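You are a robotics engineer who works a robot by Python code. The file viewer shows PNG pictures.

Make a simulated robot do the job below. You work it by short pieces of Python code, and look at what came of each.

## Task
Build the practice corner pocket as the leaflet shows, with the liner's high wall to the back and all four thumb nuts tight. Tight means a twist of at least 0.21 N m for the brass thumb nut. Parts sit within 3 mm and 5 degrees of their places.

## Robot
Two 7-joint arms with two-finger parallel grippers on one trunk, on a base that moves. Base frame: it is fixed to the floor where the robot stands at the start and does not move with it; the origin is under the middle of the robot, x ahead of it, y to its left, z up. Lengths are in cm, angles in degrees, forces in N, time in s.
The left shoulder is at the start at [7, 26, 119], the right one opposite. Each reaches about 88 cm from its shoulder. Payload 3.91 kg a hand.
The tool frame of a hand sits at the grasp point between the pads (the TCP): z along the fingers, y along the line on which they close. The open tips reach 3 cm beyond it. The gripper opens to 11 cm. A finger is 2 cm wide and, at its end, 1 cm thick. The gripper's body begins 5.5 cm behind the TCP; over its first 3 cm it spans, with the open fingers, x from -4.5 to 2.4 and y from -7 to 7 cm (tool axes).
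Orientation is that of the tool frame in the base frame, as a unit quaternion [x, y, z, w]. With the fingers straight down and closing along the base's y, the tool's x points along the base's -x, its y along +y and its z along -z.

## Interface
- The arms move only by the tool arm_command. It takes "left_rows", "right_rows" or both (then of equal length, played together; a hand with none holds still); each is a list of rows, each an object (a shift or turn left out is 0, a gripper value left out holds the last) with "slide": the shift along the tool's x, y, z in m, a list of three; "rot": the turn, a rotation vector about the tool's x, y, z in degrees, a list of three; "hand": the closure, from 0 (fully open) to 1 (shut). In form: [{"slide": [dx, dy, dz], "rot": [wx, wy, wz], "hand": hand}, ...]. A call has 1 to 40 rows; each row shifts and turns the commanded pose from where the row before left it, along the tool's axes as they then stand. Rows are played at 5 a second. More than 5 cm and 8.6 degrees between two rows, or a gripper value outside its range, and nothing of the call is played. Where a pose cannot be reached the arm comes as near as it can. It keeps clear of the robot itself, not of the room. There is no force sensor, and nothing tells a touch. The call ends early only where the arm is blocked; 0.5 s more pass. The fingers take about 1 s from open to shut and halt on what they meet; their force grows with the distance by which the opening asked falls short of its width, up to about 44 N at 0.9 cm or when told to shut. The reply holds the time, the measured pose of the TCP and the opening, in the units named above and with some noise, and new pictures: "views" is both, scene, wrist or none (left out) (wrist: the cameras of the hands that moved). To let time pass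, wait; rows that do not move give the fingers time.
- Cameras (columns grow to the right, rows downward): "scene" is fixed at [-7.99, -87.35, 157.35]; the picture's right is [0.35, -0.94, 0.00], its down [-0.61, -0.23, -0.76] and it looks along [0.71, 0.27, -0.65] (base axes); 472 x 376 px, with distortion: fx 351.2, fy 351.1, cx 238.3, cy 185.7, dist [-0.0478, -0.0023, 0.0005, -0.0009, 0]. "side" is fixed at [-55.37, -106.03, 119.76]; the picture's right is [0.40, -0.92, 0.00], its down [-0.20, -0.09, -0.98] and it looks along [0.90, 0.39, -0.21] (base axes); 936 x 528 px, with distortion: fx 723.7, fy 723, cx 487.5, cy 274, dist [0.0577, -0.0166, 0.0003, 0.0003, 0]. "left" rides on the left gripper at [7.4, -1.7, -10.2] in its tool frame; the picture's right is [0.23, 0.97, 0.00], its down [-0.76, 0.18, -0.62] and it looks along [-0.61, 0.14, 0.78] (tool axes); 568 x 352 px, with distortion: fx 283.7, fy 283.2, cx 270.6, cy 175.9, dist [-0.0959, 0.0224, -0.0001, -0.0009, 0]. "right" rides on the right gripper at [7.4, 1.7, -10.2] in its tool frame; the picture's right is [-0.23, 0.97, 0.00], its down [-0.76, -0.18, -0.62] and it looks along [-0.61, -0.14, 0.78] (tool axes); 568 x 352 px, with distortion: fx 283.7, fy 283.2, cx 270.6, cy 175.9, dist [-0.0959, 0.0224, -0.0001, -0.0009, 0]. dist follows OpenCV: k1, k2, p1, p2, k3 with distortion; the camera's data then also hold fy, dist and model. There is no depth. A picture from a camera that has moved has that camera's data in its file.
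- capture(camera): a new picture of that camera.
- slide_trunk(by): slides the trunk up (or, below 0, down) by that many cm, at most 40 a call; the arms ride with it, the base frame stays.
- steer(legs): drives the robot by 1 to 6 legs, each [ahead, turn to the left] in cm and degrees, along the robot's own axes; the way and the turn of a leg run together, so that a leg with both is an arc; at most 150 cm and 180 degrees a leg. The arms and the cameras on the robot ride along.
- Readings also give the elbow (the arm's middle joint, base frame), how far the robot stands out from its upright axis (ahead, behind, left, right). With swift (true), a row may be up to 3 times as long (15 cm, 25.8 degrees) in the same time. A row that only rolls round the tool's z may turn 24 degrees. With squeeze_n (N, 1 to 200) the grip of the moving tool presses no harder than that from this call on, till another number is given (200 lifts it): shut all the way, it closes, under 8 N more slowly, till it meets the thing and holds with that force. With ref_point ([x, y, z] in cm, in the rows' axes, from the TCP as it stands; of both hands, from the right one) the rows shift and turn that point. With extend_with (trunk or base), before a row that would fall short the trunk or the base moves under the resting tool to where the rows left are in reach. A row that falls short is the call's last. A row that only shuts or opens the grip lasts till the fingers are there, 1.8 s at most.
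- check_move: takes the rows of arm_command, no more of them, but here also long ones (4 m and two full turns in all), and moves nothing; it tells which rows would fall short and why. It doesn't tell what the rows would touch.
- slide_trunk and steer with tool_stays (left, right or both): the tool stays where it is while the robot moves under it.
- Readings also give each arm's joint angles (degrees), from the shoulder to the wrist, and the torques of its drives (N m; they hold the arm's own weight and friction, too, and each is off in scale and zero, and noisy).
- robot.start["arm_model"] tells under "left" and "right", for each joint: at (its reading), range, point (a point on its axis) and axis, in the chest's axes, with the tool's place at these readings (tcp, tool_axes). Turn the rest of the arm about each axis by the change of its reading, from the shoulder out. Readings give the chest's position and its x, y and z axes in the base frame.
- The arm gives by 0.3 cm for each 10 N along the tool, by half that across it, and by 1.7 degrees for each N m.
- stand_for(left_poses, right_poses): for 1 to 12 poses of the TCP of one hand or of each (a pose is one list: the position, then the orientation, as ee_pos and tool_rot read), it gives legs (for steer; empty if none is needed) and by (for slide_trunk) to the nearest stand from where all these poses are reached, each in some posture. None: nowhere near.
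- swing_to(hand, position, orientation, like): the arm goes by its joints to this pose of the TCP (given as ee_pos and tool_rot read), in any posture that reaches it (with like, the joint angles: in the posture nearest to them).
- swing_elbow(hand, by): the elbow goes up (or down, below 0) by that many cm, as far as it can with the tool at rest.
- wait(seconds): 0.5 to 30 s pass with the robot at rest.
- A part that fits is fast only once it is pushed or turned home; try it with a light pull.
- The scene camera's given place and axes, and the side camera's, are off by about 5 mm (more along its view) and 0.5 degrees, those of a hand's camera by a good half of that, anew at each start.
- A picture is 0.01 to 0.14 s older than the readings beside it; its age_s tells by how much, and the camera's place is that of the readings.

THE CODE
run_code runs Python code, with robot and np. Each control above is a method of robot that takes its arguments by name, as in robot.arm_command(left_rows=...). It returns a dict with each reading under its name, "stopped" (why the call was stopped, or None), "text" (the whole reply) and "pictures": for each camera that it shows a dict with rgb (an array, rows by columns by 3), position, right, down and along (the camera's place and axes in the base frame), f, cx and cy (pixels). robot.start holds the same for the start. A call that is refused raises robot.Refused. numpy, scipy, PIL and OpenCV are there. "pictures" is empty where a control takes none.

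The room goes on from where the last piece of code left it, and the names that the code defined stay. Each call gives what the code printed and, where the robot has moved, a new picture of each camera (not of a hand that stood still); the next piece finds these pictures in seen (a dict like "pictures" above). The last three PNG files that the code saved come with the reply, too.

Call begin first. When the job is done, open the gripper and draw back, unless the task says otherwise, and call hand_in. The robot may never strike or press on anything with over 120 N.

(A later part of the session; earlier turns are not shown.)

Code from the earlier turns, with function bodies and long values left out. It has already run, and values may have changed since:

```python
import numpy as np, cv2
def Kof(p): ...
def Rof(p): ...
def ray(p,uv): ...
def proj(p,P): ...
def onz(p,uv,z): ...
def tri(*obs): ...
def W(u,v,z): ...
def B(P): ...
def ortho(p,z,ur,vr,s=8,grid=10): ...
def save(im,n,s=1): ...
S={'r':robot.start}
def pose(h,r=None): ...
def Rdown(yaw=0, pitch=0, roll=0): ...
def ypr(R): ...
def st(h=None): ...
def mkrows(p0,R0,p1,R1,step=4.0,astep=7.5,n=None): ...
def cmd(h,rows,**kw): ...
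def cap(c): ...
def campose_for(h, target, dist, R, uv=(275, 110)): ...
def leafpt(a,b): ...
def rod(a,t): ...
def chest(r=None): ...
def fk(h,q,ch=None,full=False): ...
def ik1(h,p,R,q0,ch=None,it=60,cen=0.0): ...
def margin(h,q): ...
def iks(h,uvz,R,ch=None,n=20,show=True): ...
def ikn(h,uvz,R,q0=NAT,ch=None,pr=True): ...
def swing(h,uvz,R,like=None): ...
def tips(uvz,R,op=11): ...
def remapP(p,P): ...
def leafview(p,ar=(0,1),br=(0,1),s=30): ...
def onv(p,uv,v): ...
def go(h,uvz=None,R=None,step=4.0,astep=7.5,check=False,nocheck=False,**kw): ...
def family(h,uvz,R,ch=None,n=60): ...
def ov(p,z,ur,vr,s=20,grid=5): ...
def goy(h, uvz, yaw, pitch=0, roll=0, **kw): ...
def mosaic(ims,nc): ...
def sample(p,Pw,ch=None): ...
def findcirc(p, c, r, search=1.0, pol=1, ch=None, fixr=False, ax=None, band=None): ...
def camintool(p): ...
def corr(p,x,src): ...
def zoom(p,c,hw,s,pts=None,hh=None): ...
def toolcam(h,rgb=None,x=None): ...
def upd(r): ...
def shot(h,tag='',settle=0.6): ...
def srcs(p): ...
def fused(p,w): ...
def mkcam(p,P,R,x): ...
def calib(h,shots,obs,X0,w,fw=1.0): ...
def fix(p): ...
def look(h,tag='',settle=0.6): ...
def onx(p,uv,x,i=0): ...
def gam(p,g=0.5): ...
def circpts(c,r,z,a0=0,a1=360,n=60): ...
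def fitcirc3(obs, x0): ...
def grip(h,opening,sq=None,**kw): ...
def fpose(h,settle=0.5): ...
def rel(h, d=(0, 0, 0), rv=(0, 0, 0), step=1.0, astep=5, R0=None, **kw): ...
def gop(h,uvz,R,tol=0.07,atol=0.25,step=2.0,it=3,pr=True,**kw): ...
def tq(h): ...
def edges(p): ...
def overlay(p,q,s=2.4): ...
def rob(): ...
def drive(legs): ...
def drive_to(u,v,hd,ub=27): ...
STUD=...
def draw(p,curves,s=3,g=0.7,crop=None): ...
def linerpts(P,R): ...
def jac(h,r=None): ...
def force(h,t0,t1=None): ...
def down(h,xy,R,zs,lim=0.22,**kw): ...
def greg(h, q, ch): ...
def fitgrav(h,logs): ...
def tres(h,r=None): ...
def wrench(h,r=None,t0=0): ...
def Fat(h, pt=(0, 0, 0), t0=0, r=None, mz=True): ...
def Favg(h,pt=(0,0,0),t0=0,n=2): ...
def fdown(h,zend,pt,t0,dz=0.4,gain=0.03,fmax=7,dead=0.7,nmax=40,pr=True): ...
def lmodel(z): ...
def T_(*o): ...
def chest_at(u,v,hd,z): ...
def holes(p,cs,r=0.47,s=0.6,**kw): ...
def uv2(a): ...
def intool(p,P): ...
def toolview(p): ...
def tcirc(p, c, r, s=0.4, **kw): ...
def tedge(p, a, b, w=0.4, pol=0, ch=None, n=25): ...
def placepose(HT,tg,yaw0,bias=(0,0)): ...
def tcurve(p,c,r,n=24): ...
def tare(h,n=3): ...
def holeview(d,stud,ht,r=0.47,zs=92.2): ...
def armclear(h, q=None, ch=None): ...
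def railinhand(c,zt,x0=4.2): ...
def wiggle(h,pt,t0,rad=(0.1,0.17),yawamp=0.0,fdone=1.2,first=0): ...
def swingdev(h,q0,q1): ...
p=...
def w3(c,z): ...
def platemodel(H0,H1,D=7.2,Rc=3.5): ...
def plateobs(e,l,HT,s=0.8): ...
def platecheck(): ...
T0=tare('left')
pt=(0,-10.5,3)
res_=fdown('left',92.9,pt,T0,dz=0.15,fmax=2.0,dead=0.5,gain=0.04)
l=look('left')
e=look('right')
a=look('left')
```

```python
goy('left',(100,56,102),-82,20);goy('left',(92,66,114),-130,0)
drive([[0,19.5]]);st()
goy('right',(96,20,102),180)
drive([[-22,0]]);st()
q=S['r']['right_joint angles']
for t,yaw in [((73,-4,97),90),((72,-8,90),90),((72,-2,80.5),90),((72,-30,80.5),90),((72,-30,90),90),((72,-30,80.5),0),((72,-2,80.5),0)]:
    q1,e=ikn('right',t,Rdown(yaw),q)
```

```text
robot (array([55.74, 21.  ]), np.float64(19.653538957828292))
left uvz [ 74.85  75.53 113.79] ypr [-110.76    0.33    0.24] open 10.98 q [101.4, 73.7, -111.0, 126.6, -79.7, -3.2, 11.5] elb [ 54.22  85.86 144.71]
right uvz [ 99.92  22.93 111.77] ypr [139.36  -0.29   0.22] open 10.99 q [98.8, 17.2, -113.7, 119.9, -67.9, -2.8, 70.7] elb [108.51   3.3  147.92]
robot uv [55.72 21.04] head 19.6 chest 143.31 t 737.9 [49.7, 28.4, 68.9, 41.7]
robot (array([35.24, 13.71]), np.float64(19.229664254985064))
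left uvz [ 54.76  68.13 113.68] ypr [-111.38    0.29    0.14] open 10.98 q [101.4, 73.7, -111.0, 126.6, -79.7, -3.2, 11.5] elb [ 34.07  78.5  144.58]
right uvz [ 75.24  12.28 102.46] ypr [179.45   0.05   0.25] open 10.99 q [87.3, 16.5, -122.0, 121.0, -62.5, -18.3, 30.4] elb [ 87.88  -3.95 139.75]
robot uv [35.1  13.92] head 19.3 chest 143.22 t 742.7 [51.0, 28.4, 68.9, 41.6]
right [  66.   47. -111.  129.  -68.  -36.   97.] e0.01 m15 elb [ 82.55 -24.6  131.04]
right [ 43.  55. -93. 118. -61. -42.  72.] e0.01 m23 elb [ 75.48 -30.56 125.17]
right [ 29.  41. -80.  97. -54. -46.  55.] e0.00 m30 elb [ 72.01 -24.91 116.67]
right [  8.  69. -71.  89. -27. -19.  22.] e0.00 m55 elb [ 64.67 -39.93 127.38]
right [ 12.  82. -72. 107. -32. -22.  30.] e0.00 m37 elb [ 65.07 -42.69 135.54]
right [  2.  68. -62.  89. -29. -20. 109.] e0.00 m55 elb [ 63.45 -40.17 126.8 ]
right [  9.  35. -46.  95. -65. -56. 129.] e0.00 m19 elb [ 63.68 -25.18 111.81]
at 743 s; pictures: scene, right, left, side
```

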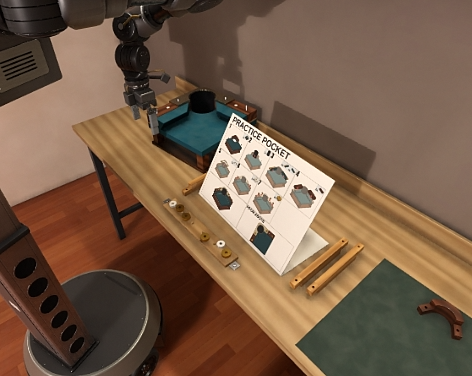

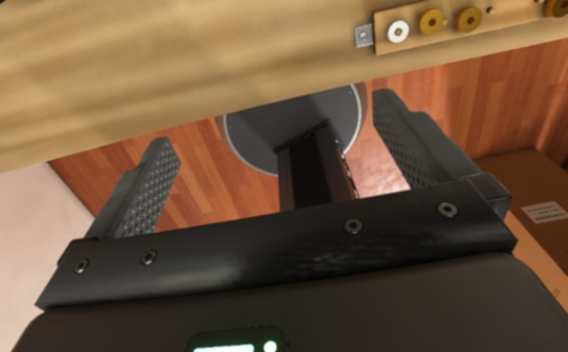

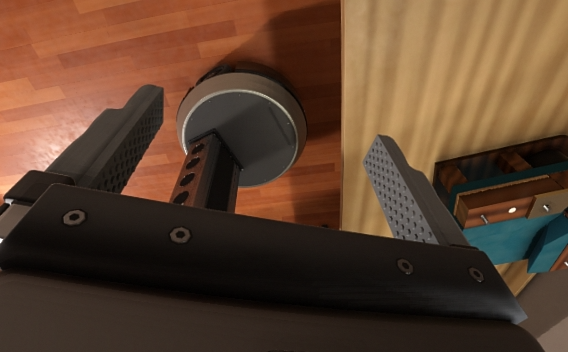

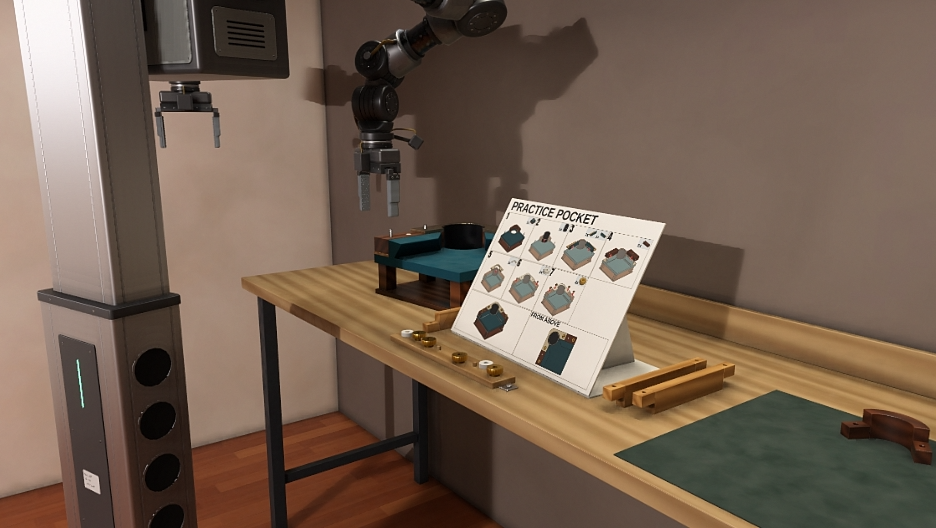

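```python
import inspect
print(st())
print(rob())
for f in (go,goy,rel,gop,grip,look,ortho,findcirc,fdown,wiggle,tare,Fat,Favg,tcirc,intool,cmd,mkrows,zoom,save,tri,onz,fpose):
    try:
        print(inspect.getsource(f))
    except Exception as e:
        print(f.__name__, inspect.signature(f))
p=cap('scene'); save(p['rgb'],'scene',2)
p=cap('side'); save(p['rgb'],'side',1)
```

```text
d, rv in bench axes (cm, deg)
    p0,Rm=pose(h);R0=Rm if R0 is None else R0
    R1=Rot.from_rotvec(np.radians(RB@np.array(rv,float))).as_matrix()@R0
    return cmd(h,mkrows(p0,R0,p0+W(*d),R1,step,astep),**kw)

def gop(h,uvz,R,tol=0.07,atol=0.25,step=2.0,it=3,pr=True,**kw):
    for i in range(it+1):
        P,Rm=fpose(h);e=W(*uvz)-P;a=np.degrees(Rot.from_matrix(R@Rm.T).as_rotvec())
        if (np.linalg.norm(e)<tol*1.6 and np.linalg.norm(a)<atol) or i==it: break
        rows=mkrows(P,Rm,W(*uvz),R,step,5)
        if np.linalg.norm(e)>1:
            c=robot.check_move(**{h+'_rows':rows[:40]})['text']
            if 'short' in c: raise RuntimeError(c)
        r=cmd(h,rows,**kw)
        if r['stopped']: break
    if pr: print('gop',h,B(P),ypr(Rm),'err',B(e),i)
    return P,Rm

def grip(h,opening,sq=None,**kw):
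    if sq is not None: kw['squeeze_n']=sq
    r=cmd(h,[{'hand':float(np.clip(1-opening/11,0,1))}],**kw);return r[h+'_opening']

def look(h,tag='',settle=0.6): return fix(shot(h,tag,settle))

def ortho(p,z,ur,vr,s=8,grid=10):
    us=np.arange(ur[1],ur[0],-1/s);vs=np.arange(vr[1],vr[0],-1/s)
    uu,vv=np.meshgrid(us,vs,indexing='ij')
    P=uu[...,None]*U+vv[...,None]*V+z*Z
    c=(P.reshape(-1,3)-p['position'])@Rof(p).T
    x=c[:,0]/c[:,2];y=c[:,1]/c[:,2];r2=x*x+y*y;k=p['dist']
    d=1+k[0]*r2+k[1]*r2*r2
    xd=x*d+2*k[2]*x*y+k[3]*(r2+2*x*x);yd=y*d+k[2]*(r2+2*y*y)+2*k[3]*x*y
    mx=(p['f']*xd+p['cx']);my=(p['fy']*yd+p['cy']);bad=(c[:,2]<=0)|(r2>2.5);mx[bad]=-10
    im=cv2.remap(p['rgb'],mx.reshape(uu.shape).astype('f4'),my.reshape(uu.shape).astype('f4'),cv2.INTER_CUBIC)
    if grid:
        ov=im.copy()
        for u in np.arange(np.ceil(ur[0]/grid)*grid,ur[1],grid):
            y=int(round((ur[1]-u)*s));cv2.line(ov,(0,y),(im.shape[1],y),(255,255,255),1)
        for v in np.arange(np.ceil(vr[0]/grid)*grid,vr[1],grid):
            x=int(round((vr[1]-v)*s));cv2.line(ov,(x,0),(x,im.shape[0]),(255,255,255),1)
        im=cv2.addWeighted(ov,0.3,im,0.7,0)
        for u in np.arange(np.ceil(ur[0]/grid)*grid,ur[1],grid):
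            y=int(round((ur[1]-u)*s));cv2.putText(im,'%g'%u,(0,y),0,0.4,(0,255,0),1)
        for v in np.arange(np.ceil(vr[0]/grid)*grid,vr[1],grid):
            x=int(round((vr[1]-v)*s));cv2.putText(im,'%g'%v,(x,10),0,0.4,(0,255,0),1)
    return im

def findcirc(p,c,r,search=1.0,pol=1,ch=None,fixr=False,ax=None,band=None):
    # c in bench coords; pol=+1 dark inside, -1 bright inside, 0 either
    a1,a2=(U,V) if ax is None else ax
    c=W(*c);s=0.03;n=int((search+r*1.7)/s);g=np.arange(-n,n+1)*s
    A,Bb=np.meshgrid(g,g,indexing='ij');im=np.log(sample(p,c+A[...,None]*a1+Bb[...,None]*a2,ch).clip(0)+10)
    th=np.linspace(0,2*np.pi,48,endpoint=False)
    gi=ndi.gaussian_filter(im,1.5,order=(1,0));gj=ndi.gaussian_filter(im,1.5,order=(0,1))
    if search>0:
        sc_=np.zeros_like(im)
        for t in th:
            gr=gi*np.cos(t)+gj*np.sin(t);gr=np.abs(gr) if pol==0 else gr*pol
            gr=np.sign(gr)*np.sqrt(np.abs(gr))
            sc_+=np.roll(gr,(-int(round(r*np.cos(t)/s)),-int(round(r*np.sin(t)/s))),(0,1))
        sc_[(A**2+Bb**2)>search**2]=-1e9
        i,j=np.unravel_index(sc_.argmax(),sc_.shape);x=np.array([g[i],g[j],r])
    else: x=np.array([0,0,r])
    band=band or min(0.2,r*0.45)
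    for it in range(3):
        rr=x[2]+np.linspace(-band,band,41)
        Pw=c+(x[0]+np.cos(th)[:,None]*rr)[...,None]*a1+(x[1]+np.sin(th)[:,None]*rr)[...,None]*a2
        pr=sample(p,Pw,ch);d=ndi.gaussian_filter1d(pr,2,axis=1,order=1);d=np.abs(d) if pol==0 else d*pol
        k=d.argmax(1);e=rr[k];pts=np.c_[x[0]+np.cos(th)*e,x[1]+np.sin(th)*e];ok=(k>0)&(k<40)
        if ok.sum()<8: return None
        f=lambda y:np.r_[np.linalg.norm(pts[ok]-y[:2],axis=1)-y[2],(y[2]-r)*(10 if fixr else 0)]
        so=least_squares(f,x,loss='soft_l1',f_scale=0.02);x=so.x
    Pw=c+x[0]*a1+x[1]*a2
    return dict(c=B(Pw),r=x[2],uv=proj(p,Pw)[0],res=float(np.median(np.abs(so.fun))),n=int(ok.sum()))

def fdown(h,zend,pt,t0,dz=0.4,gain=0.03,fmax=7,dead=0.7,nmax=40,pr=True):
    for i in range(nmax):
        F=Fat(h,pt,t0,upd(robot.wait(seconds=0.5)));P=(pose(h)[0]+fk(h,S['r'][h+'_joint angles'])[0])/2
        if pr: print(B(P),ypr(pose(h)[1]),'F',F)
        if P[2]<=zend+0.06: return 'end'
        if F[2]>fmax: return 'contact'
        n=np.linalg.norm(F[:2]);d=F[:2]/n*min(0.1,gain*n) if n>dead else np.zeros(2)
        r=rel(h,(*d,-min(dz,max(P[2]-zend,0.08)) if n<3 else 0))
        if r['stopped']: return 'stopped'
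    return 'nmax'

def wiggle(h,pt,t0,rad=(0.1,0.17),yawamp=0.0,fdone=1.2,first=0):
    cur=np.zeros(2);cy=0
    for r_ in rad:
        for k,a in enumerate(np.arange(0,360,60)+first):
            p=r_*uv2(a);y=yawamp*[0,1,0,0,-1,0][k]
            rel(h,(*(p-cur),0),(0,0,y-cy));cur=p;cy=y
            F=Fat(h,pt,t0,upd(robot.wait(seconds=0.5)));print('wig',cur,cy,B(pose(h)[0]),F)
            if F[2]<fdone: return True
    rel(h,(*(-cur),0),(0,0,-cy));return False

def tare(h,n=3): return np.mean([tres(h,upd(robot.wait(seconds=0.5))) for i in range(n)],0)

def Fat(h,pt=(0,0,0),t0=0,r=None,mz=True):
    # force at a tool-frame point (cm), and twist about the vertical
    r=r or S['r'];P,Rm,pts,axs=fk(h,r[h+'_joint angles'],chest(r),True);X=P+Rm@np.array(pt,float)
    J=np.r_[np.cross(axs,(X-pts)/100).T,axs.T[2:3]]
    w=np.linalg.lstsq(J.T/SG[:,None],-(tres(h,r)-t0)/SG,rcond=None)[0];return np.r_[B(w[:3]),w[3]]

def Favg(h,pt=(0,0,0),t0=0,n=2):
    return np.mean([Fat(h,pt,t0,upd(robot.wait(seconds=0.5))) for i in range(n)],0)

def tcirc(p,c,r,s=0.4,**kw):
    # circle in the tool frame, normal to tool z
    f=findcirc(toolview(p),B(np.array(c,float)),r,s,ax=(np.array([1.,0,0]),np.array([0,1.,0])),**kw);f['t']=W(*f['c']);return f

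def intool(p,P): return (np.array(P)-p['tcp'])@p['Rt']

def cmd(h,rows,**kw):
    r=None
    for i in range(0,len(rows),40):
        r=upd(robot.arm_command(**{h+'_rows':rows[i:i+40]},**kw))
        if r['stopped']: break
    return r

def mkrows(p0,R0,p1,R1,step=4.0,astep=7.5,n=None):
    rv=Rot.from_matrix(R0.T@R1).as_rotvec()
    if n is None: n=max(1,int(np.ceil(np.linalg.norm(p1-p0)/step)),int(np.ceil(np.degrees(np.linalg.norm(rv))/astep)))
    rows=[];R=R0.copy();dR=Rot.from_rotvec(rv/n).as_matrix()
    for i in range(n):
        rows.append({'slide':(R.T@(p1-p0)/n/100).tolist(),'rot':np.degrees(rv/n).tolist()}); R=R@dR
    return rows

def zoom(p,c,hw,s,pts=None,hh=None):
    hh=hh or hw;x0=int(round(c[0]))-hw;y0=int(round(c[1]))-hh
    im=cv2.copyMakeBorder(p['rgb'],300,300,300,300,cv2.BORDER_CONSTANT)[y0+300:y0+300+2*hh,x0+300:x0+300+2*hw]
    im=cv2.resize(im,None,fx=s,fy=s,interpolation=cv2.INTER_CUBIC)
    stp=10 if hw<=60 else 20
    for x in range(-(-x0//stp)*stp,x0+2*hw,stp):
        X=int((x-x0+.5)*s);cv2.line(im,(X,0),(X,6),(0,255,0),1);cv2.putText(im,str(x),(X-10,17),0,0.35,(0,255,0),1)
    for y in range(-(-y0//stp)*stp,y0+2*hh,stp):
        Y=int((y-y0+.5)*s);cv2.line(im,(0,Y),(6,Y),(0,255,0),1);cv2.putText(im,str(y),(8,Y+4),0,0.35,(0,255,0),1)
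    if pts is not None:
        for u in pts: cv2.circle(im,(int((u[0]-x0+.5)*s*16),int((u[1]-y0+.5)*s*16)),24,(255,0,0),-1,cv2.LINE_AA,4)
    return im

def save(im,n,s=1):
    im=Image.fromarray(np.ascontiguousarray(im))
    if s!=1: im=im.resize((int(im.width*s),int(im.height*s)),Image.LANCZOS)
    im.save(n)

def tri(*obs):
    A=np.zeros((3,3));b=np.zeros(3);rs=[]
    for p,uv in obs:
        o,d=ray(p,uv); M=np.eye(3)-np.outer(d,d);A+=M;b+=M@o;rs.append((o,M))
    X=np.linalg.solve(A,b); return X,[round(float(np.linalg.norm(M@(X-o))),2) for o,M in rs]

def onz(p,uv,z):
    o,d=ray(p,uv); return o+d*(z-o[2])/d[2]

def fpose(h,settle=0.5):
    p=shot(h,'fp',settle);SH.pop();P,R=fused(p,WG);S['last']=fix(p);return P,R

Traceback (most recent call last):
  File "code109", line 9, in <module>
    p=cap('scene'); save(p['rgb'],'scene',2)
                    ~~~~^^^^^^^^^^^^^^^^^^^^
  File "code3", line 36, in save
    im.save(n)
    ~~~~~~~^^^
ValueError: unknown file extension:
at 743 s; pictures: none, as the robot has not moved
```

```python
st();print(rob())
p=cap('scene'); save(p['rgb'],'scene.png',2)
p=cap('side'); save(p['rgb'],'side.png',1)
p=look('right'); save(p['rgb'],'r.png',2)
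```

```text
left uvz [ 54.76  68.13 113.68] ypr [-111.38    0.29    0.14] open 10.98 q [101.4, 73.7, -111.0, 126.6, -79.7, -3.2, 11.5] elb [ 34.07  78.5  144.58]
right uvz [ 75.24  12.28 102.46] ypr [179.45   0.05   0.25] open 10.99 q [87.3, 16.5, -122.0, 121.0, -62.5, -18.3, 30.4] elb [ 87.88  -3.95 139.75]
robot uv [35.1  13.92] head 19.3 chest 143.22 t 742.7 [51.0, 28.4, 68.9, 41.6]
(array([35.24, 13.71]), np.float64(19.229664254985064))
at 743 s; pictures: scene, side, scene.png, side.png, r.png
```

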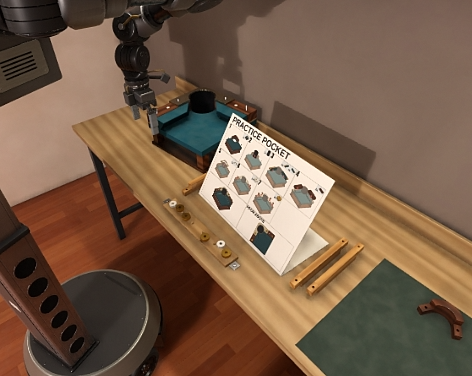

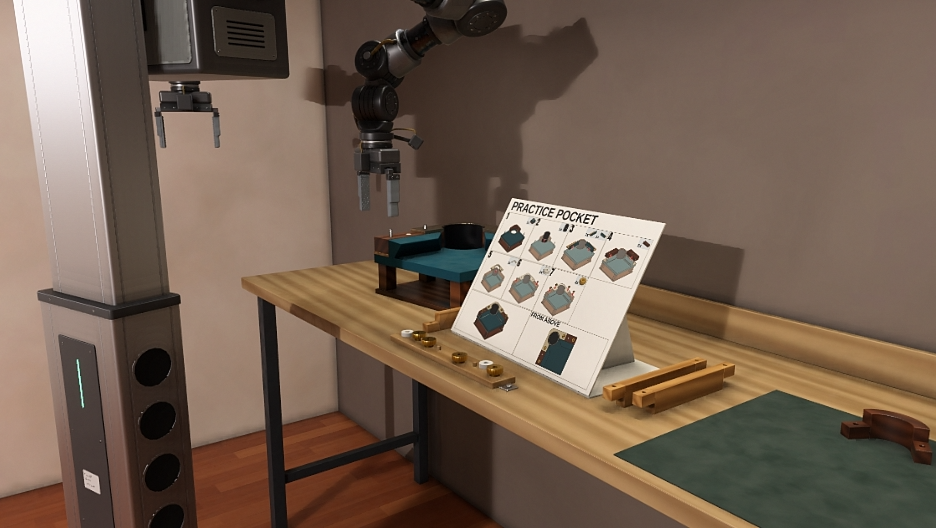

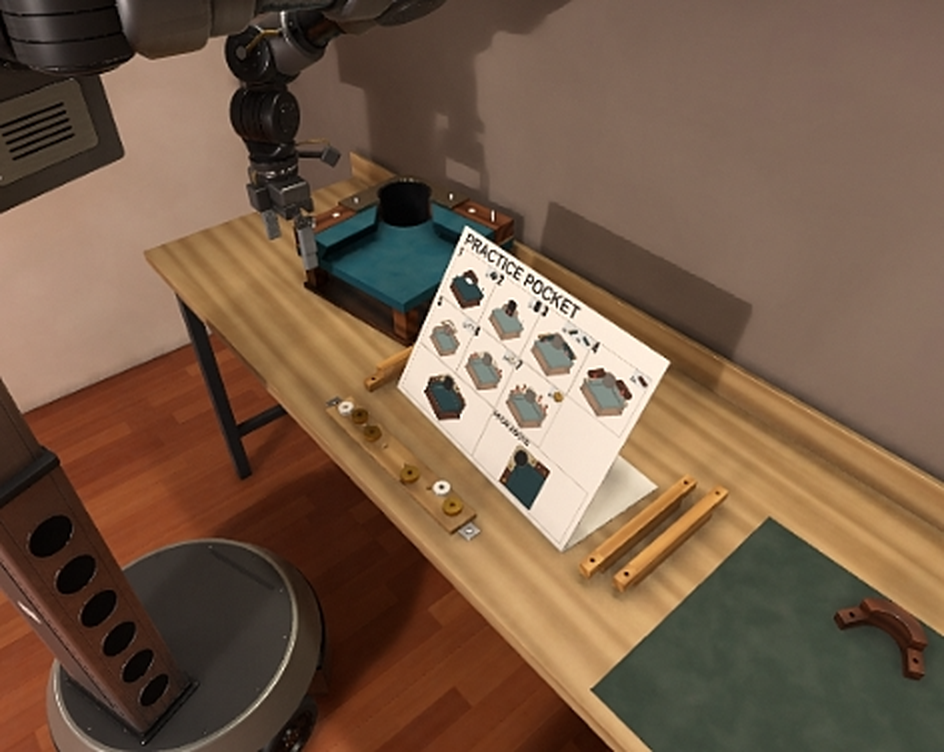

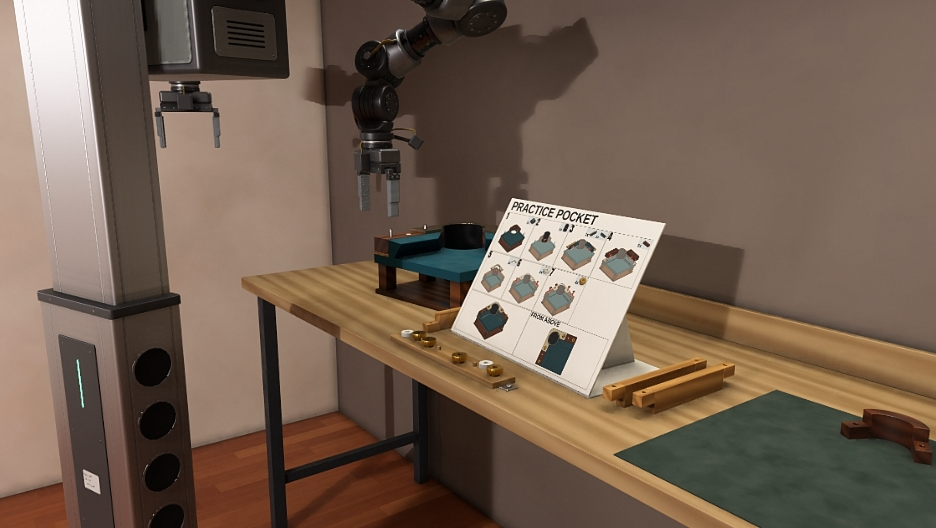

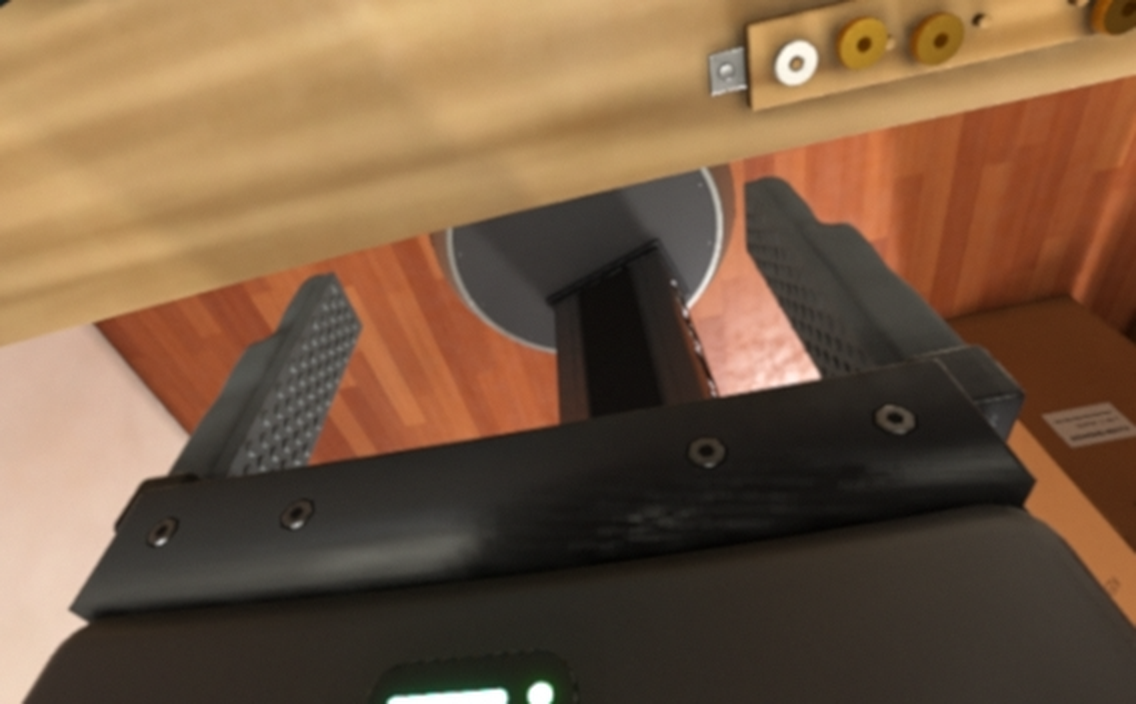

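```python
goy('right',(73,4,98),90); st('right')
goy('right',(72.5,-3,92),90); st('right'); print(armclear('right'))
pa=look('right'); save(pa['rgb'],'a.png',2)
goy('right',(72.5,-3,85),90); st('right'); print(armclear('right'))
pb=look('right'); save(pb['rgb'],'b.png',2)
```

```text
right uvz [72.94  3.93 98.15] ypr [90.18  0.26 -0.02] open 10.99 q [78.3, 28.8, -123.5, 126.6, -62.6, -31.0, 112.2] elb [ 87.06 -12.47 134.83]
right uvz [72.65 -3.21 92.03] ypr [90.18  0.26 -0.02] open 10.99 q [68.0, 42.0, -124.1, 120.9, -52.4, -37.7, 89.8] elb [ 83.66 -21.99 130.49]
(25.5, 39.7)
right uvz [72.54 -2.64 84.86] ypr [89.67 -0.71  0.15] open 10.99 q [58.9, 38.5, -123.0, 107.4, -43.8, -37.4, 80.0] elb [ 81.93 -20.28 125.48]
(22.5, 41.4)
at 749 s; pictures: scene, right, side, a.png, b.png
```

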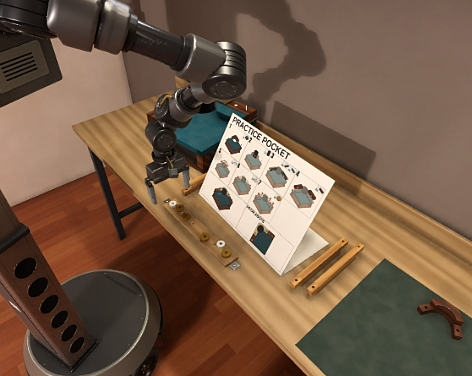

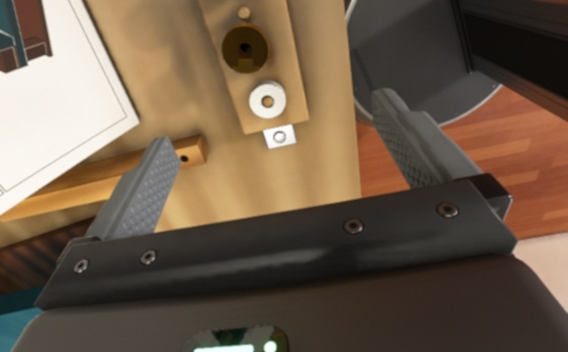

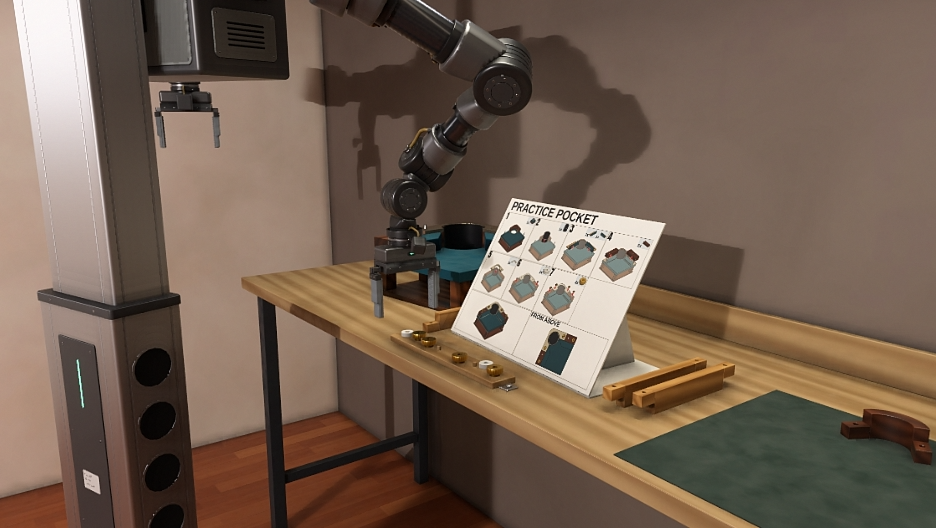

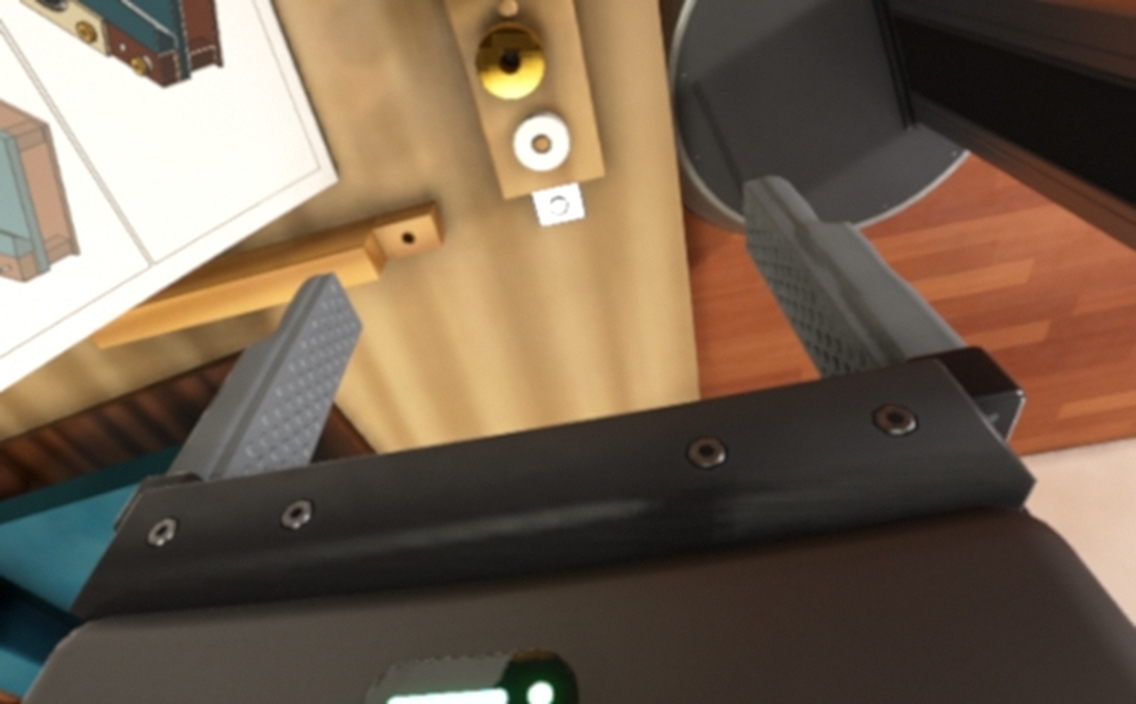

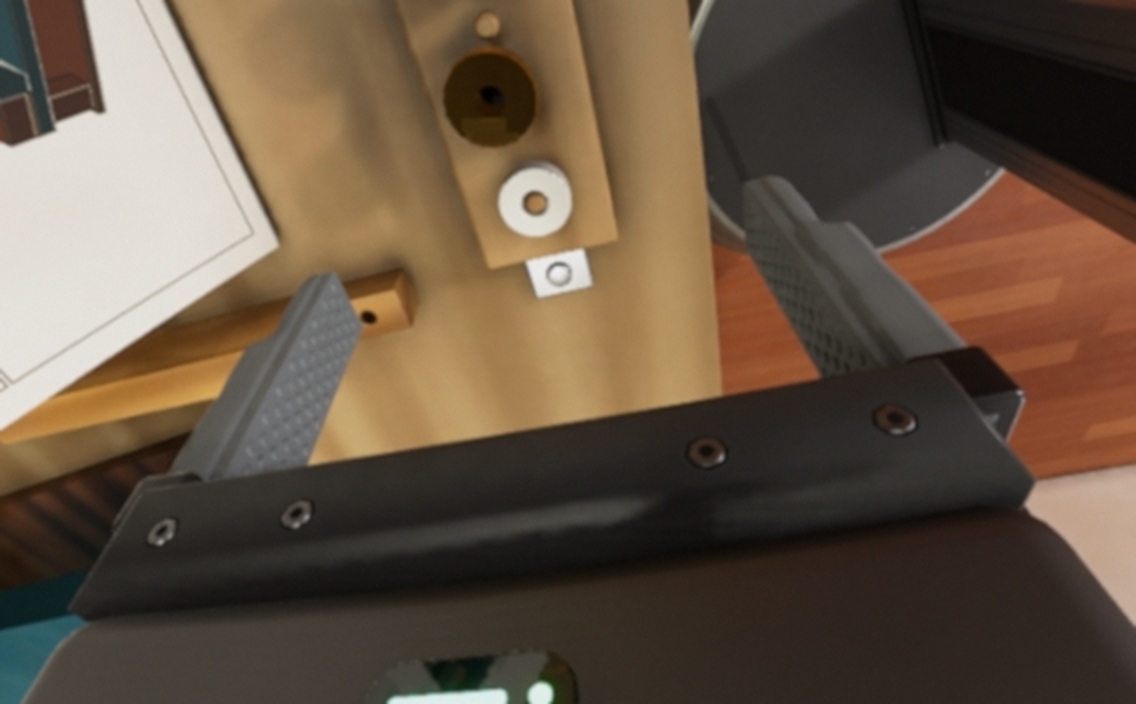

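```python
goy('right',(72.5,-13,85),90); st('right'); print(armclear('right'))
pc=look('right'); 
goy('right',(72.5,-22,85),90); st('right'); print(armclear('right'))
pd_=look('right'); 
save(pc['rgb'],'a.png',2);save(pd_['rgb'],'b.png',2)
```

```text
right uvz [ 72.54 -13.17  85.01] ypr [90.18 -0.04  0.16] open 10.99 q [55.5, 55.2, -123.5, 108.2, -31.7, -34.7, 58.9] elb [ 77.59 -29.96 128.37]
(22.5, 45.6)
right uvz [ 72.17 -21.86  84.96] ypr [90.18  0.3  -0.17] open 10.99 q [50.3, 66.9, -121.4, 105.0, -23.1, -28.2, 43.2] elb [ 72.95 -36.23 131.27]
(23.8, 48.6)
at 753 s; pictures: scene, right, side, a.png, b.png
```

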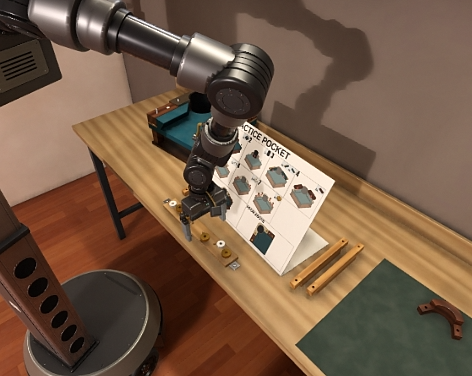

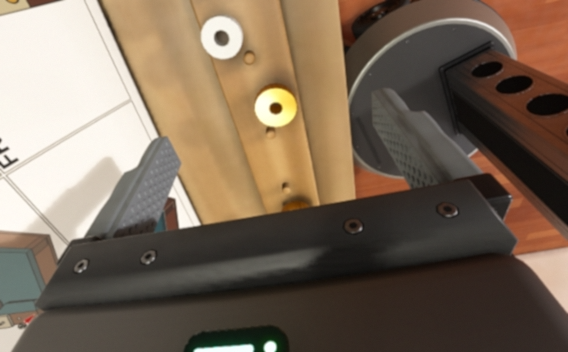

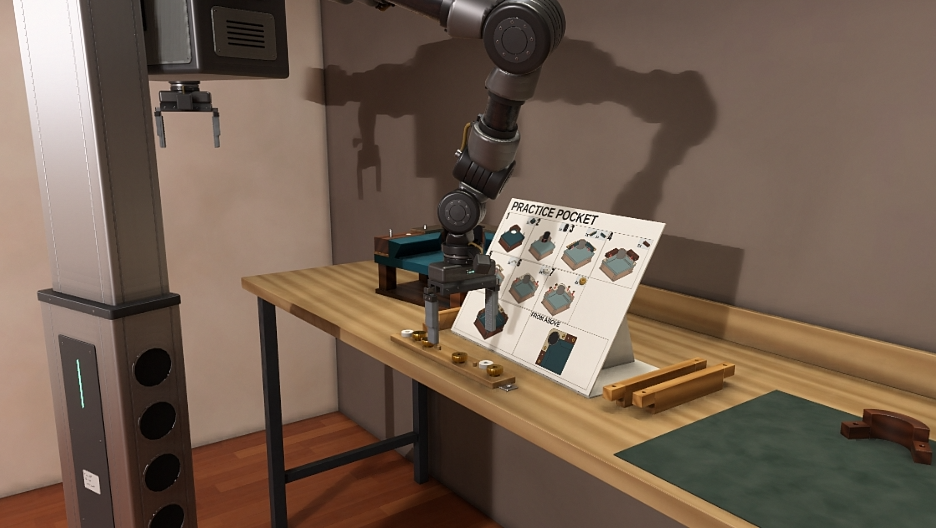

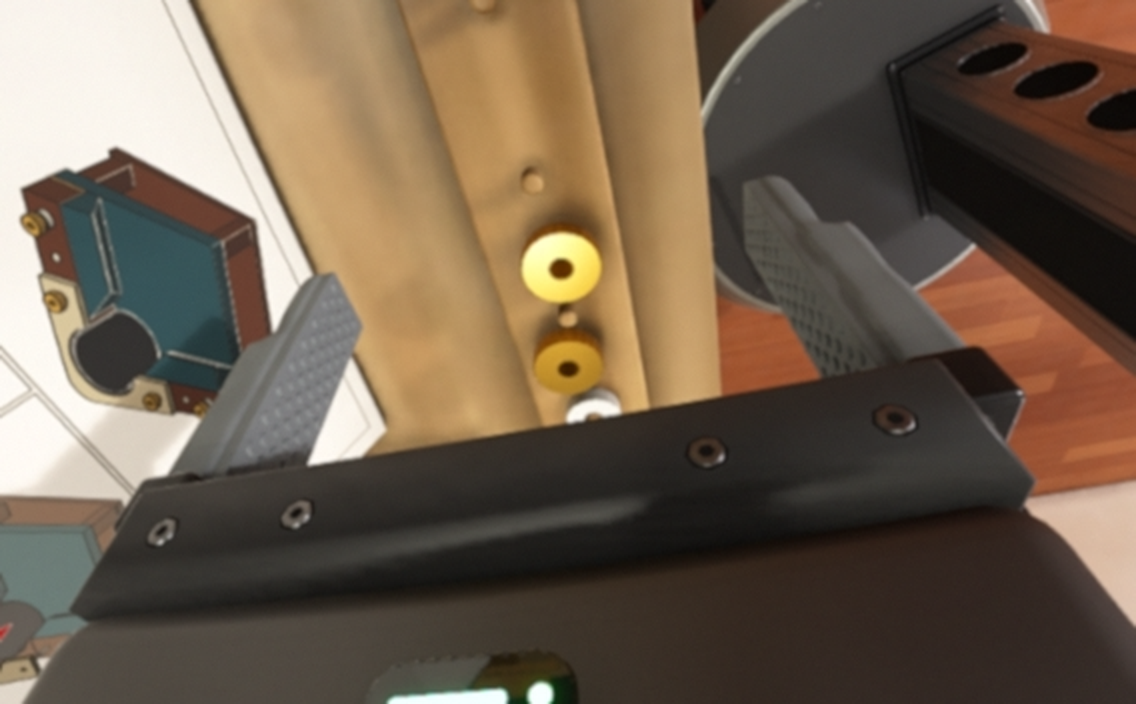

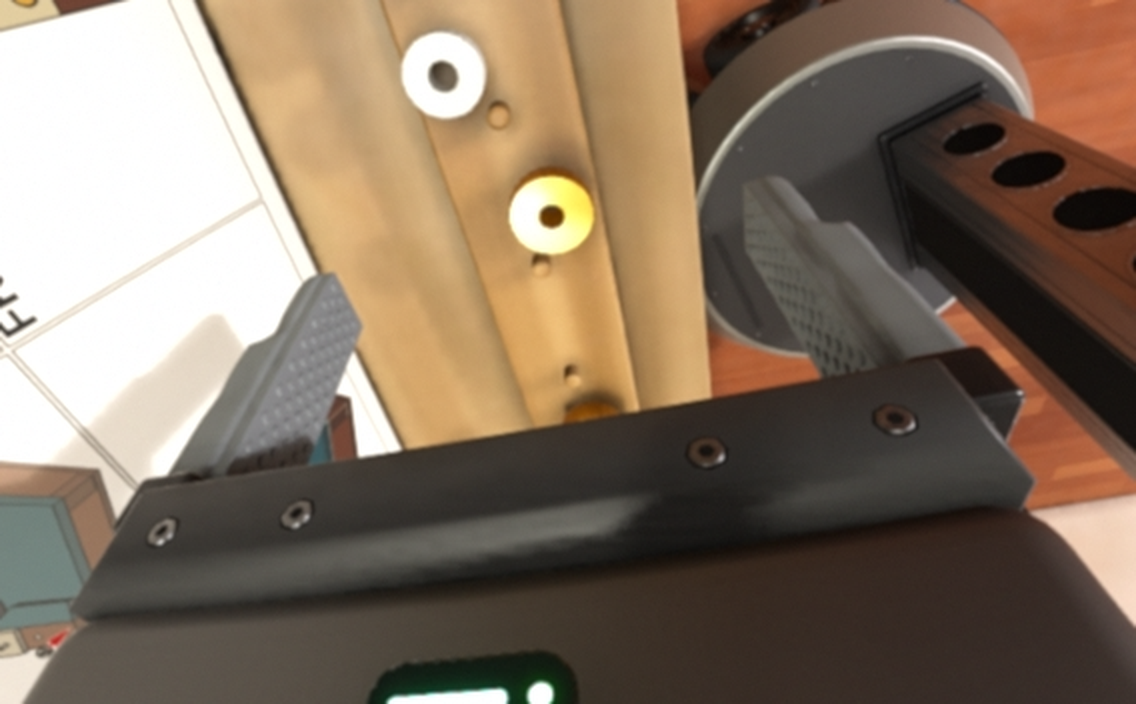

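```python
goy('right',(72.5,-29,85),90); st('right'); print(armclear('right'))
pe=look('right'); save(pe['rgb'],'a.png',2)
ps=cap('side'); save(zoom(ps,(455,358),75,8,hh=45),'b.png')
```

```text
right uvz [ 72.43 -29.16  85.11] ypr [89.67 -0.    0.  ] open 10.99 q [48.0, 73.6, -121.5, 99.3, -18.4, -19.7, 34.9] elb [ 70.36 -39.   133.27]
(24.2, 49.4)
at 755 s; pictures: scene, right, side, a.png, b.png
```

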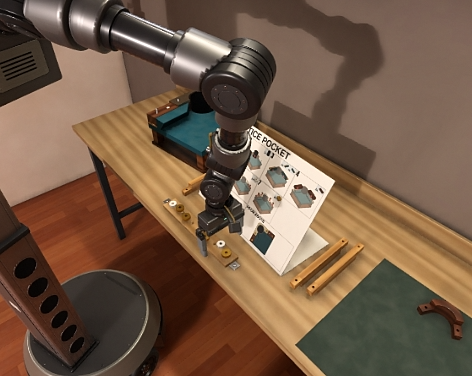

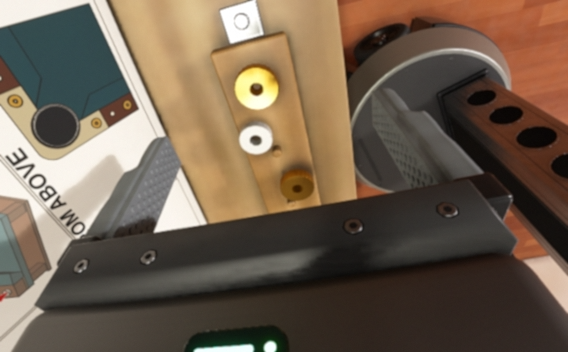

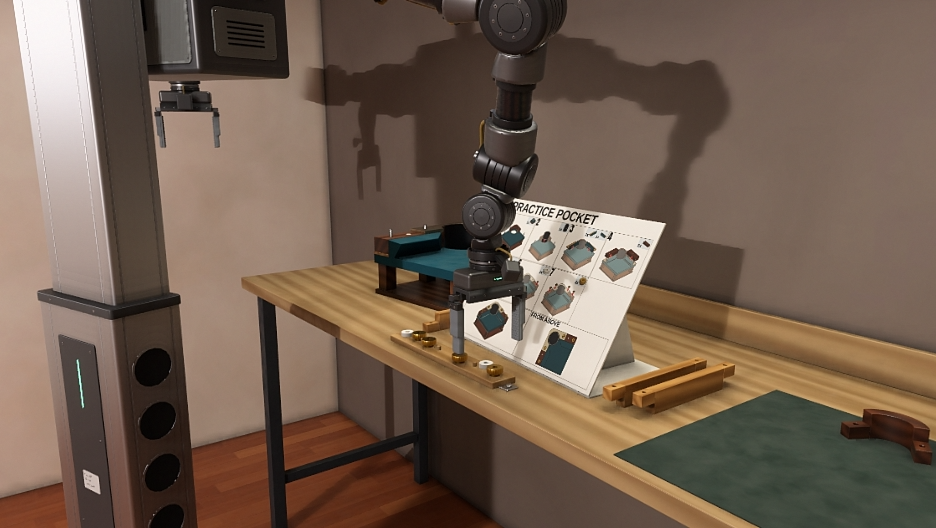

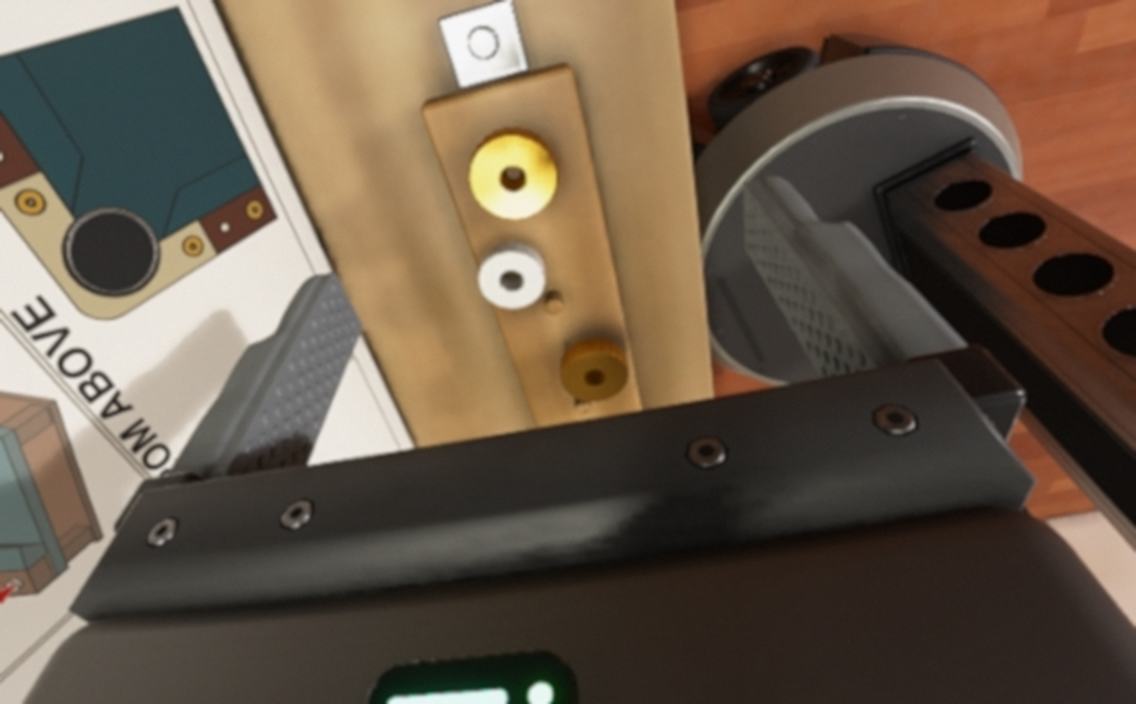

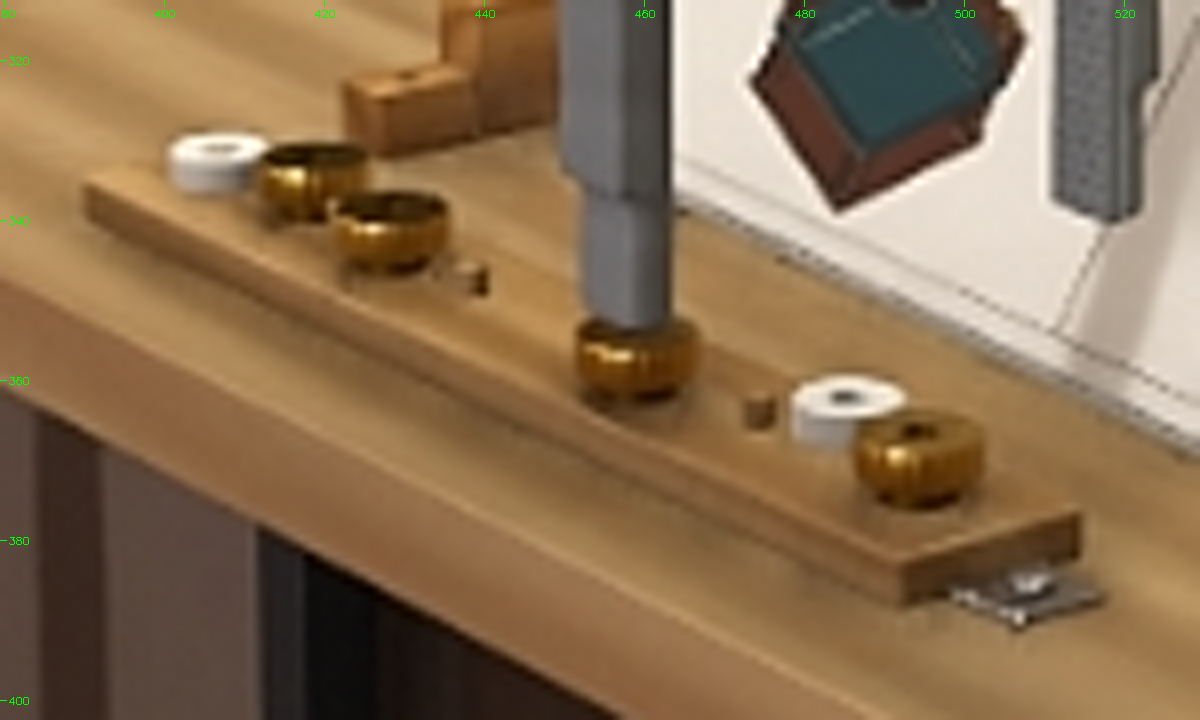

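```python
def fitdisc(views,c,r,zr,pol=0):
    best=[]
    for z in zr:
        fs=[findcirc(p,(c[0],c[1],z),r,0.5,pol) for p in views]
        cs=np.array([f['c'] for f in fs]);best.append((np.linalg.norm(cs-cs.mean(0),axis=1).mean(),z,cs.mean(0),[round(f['r'],3) for f in fs]))
    best.sort(key=lambda x:x[0]);return best[0]
obs={'w1':[(pa,(541/2,143/2)),(pb,(535/2,203/2)),(pc,(592/2,420/2))],
'n1':[(pa,(510/2,62/2)),(pb,(490/2,97/2)),(pc,(568/2,369/2))],
'n2':[(pc,(561/2,269/2))],
'n3':[(pd_,(551/2,216/2)),(pe,(594/2,377/2))],
'w2':[(pd_,(443/2,75/2)),(pe,(511/2,280/2))],
'n4':[(pe,(513/2,178/2))]}
for k,o in obs.items():
    o=[(p,np.array(u)-0.25) for p,u in o]
    if len(o)>1:
        X,e=tri(*o);print(k,B(X),e)
    else: print(k,B(onz(o[0][0],o[0][1],78.7)))
for nm,views,c,r in (('w1',[pa,pb],(72.5,-2.2),1.3),('n1',[pa,pb,pc],(73,-5.7),1.5),('n3',[pd_,pe],(71.8,-21.2),1.5),('w2',[pd_,pe],(74,-26.2),1.3)):
    X,e=tri(*[(p,np.array(u)-0.25) for p,u in obs[nm]]);X=B(X)
    for p in views:
        f=findcirc(p,X,r,0.3,0);g=findcirc(p,X,0.42,0.3,0)
        print(nm,f['c'],round(f['r'],3),round(f['res'],3),'hole',g['c'],round(g['r'],3))
# pegs and board
print('peg',B(tri((pb,np.array([487,25])/2),(pc,np.array([568,318])/2))[0]),B(tri((pc,np.array([532,182])/2),(pd_,np.array([573,379])/2))[0]))
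print('board corner',B(tri((pa,np.array([504,197])/2),(pb,np.array([490,268])/2))[0]))
```

```text
w1 [72.68 -2.56 77.77] [0.03, 0.04, 0.02]
n1 [73.06 -6.23 78.43] [0.02, 0.02, 0.01]
n2 [ 72.37 -10.82  78.7 ]
n3 [ 71.91 -21.33  78.36] [0.04, 0.04]
w2 [ 74.03 -26.14  77.78] [0.05, 0.05]
n4 [ 72.86 -30.18  78.7 ]
w1 [72.68 -2.56 77.77] 1.208 0.01 hole [72.69 -2.56 77.77] 0.43
w1 [72.66 -2.51 77.77] 1.207 0.011 hole [72.66 -2.51 77.77] 0.431
n1 [72.99 -6.43 78.43] 1.546 0.082 hole [73.11 -6.22 78.43] 0.428
n1 [73.05 -6.12 78.43] 1.355 0.025 hole [73.1  -6.1  78.43] 0.431
n1 [73.02 -6.23 78.43] 1.375 0.029 hole [73.06 -6.24 78.43] 0.392
n3 [ 71.87 -21.32  78.36] 1.366 0.001 hole [ 71.86 -21.32  78.36] 0.401
n3 [ 71.94 -21.36  78.36] 1.365 0.02 hole [ 71.94 -21.31  78.36] 0.41
w2 [ 73.99 -26.11  77.78] 1.203 0.01 hole [ 74.   -26.11  77.78] 0.431
w2 [ 74.08 -26.11  77.78] 1.212 0.002 hole [ 74.08 -26.11  77.78] 0.41
peg [72.66 -7.97 77.55] [ 72.67 -13.56  77.57]
board corner [74.91 -0.37 77.48]
at 755 s; pictures: none, as the robot has not moved
```

```python
print(STUD)
ITEM={'w1':(72.67,-2.54),'n1':(73.06,-6.22),'n3':(71.9,-21.33),'w2':(74.03,-26.11)}
f=findcirc(pc,(72.37,-10.7,78.4),1.37,0.4,0);print(f);ITEM['n2']=tuple(f['c'][:2])
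f=findcirc(pe,(72.86,-30.18,78.4),1.37,0.4,0);print(f);ITEM['n4']=tuple(f['c'][:2])
goy('right',(72.5,-12,88),90);goy('right',(72.67,-2.54,84),90);st('right')
for k,s_ in STUD.items():
    p0,R0=pose('right')
    rows=mkrows(p0,R0,W(75,10,100),Rdown(0),10,30)+mkrows(W(75,10,100),Rdown(0),W(s_[0],s_[1],100),Rdown(0),10,30)+mkrows(W(s_[0],s_[1],100),Rdown(0),W(s_[0],s_[1],93),Rdown(0),10,30)
    print(k,robot.check_move(right_rows=rows)['text'][:400])
```

```text
{'L1': array([89.8, 33. ]), 'L2': array([100.49,  34.52]), 'B2': array([115.83,  23.  ]), 'B1': array([117.35,  12.26])}
{'c': array([ 72.4 , -10.67,  78.4 ]), 'r': np.float64(1.362848445591373), 'uv': array([280.2 , 133.99]), 'res': 0.009296969200128125, 'n': 48}
{'c': array([ 72.92, -30.05,  78.4 ]), 'r': np.float64(1.3549420352760329), 'uv': array([256.01,  89.07]), 'res': 0.009168679134039515, 'n': 48}
right uvz [72.72 -2.63 83.96] ypr [90.08  0.23  0.39] open 10.99 q [53.5, 40.4, -115.8, 104.6, -44.7, -37.6, 73.9] elb [ 80.26 -21.92 124.11]
L1 right hand would fall short: row 4, 5, 6, 7 (row 4: joint 5, 7 at its end (1 is at the shoulder); short by 5.1 cm and 22.0 degrees; another posture of the arm reaches the last pose; with extend_with the robot looks for a place from which the rows are in reach)
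L2 right hand would fall short: row 4, 5, 6, 8, 9 (row 4: joint 5, 7 at its end (1 is at the shoulder); short by 5.1 cm and 22.0 degrees; the last pose is in reach with the trunk moved by -15.0 cm; with extend_with the robot looks for a place from which the rows are in reach)
B2 right hand would fall short: row 4, 5, 6, 8, 9, 10 (row 4: joint 5, 7 at its end (1 is at the shoulder); short by 5.1 cm and 22.0 degrees; no clear posture reaches the last pose from here; it does with the base 10.0 cm ahead and 0.0 to the left and the trunk moved by -30.0; with extend_with the robot looks for a place from which the rows are in reach)
B1 right hand would fall short: row 4, 5, 9, 10 (row 4: joint 5, 7 at its end (1 is at the shoulder); short by 5.1 cm and 22.0 degrees; no clear posture reaches the last pose from here; it does with the base 10.0 cm ahead and 0.0 to the left and the trunk moved by -15.0; with extend_with the robot looks for a place from which the rows are in reach)
at 758 s; pictures: scene, right, side
```

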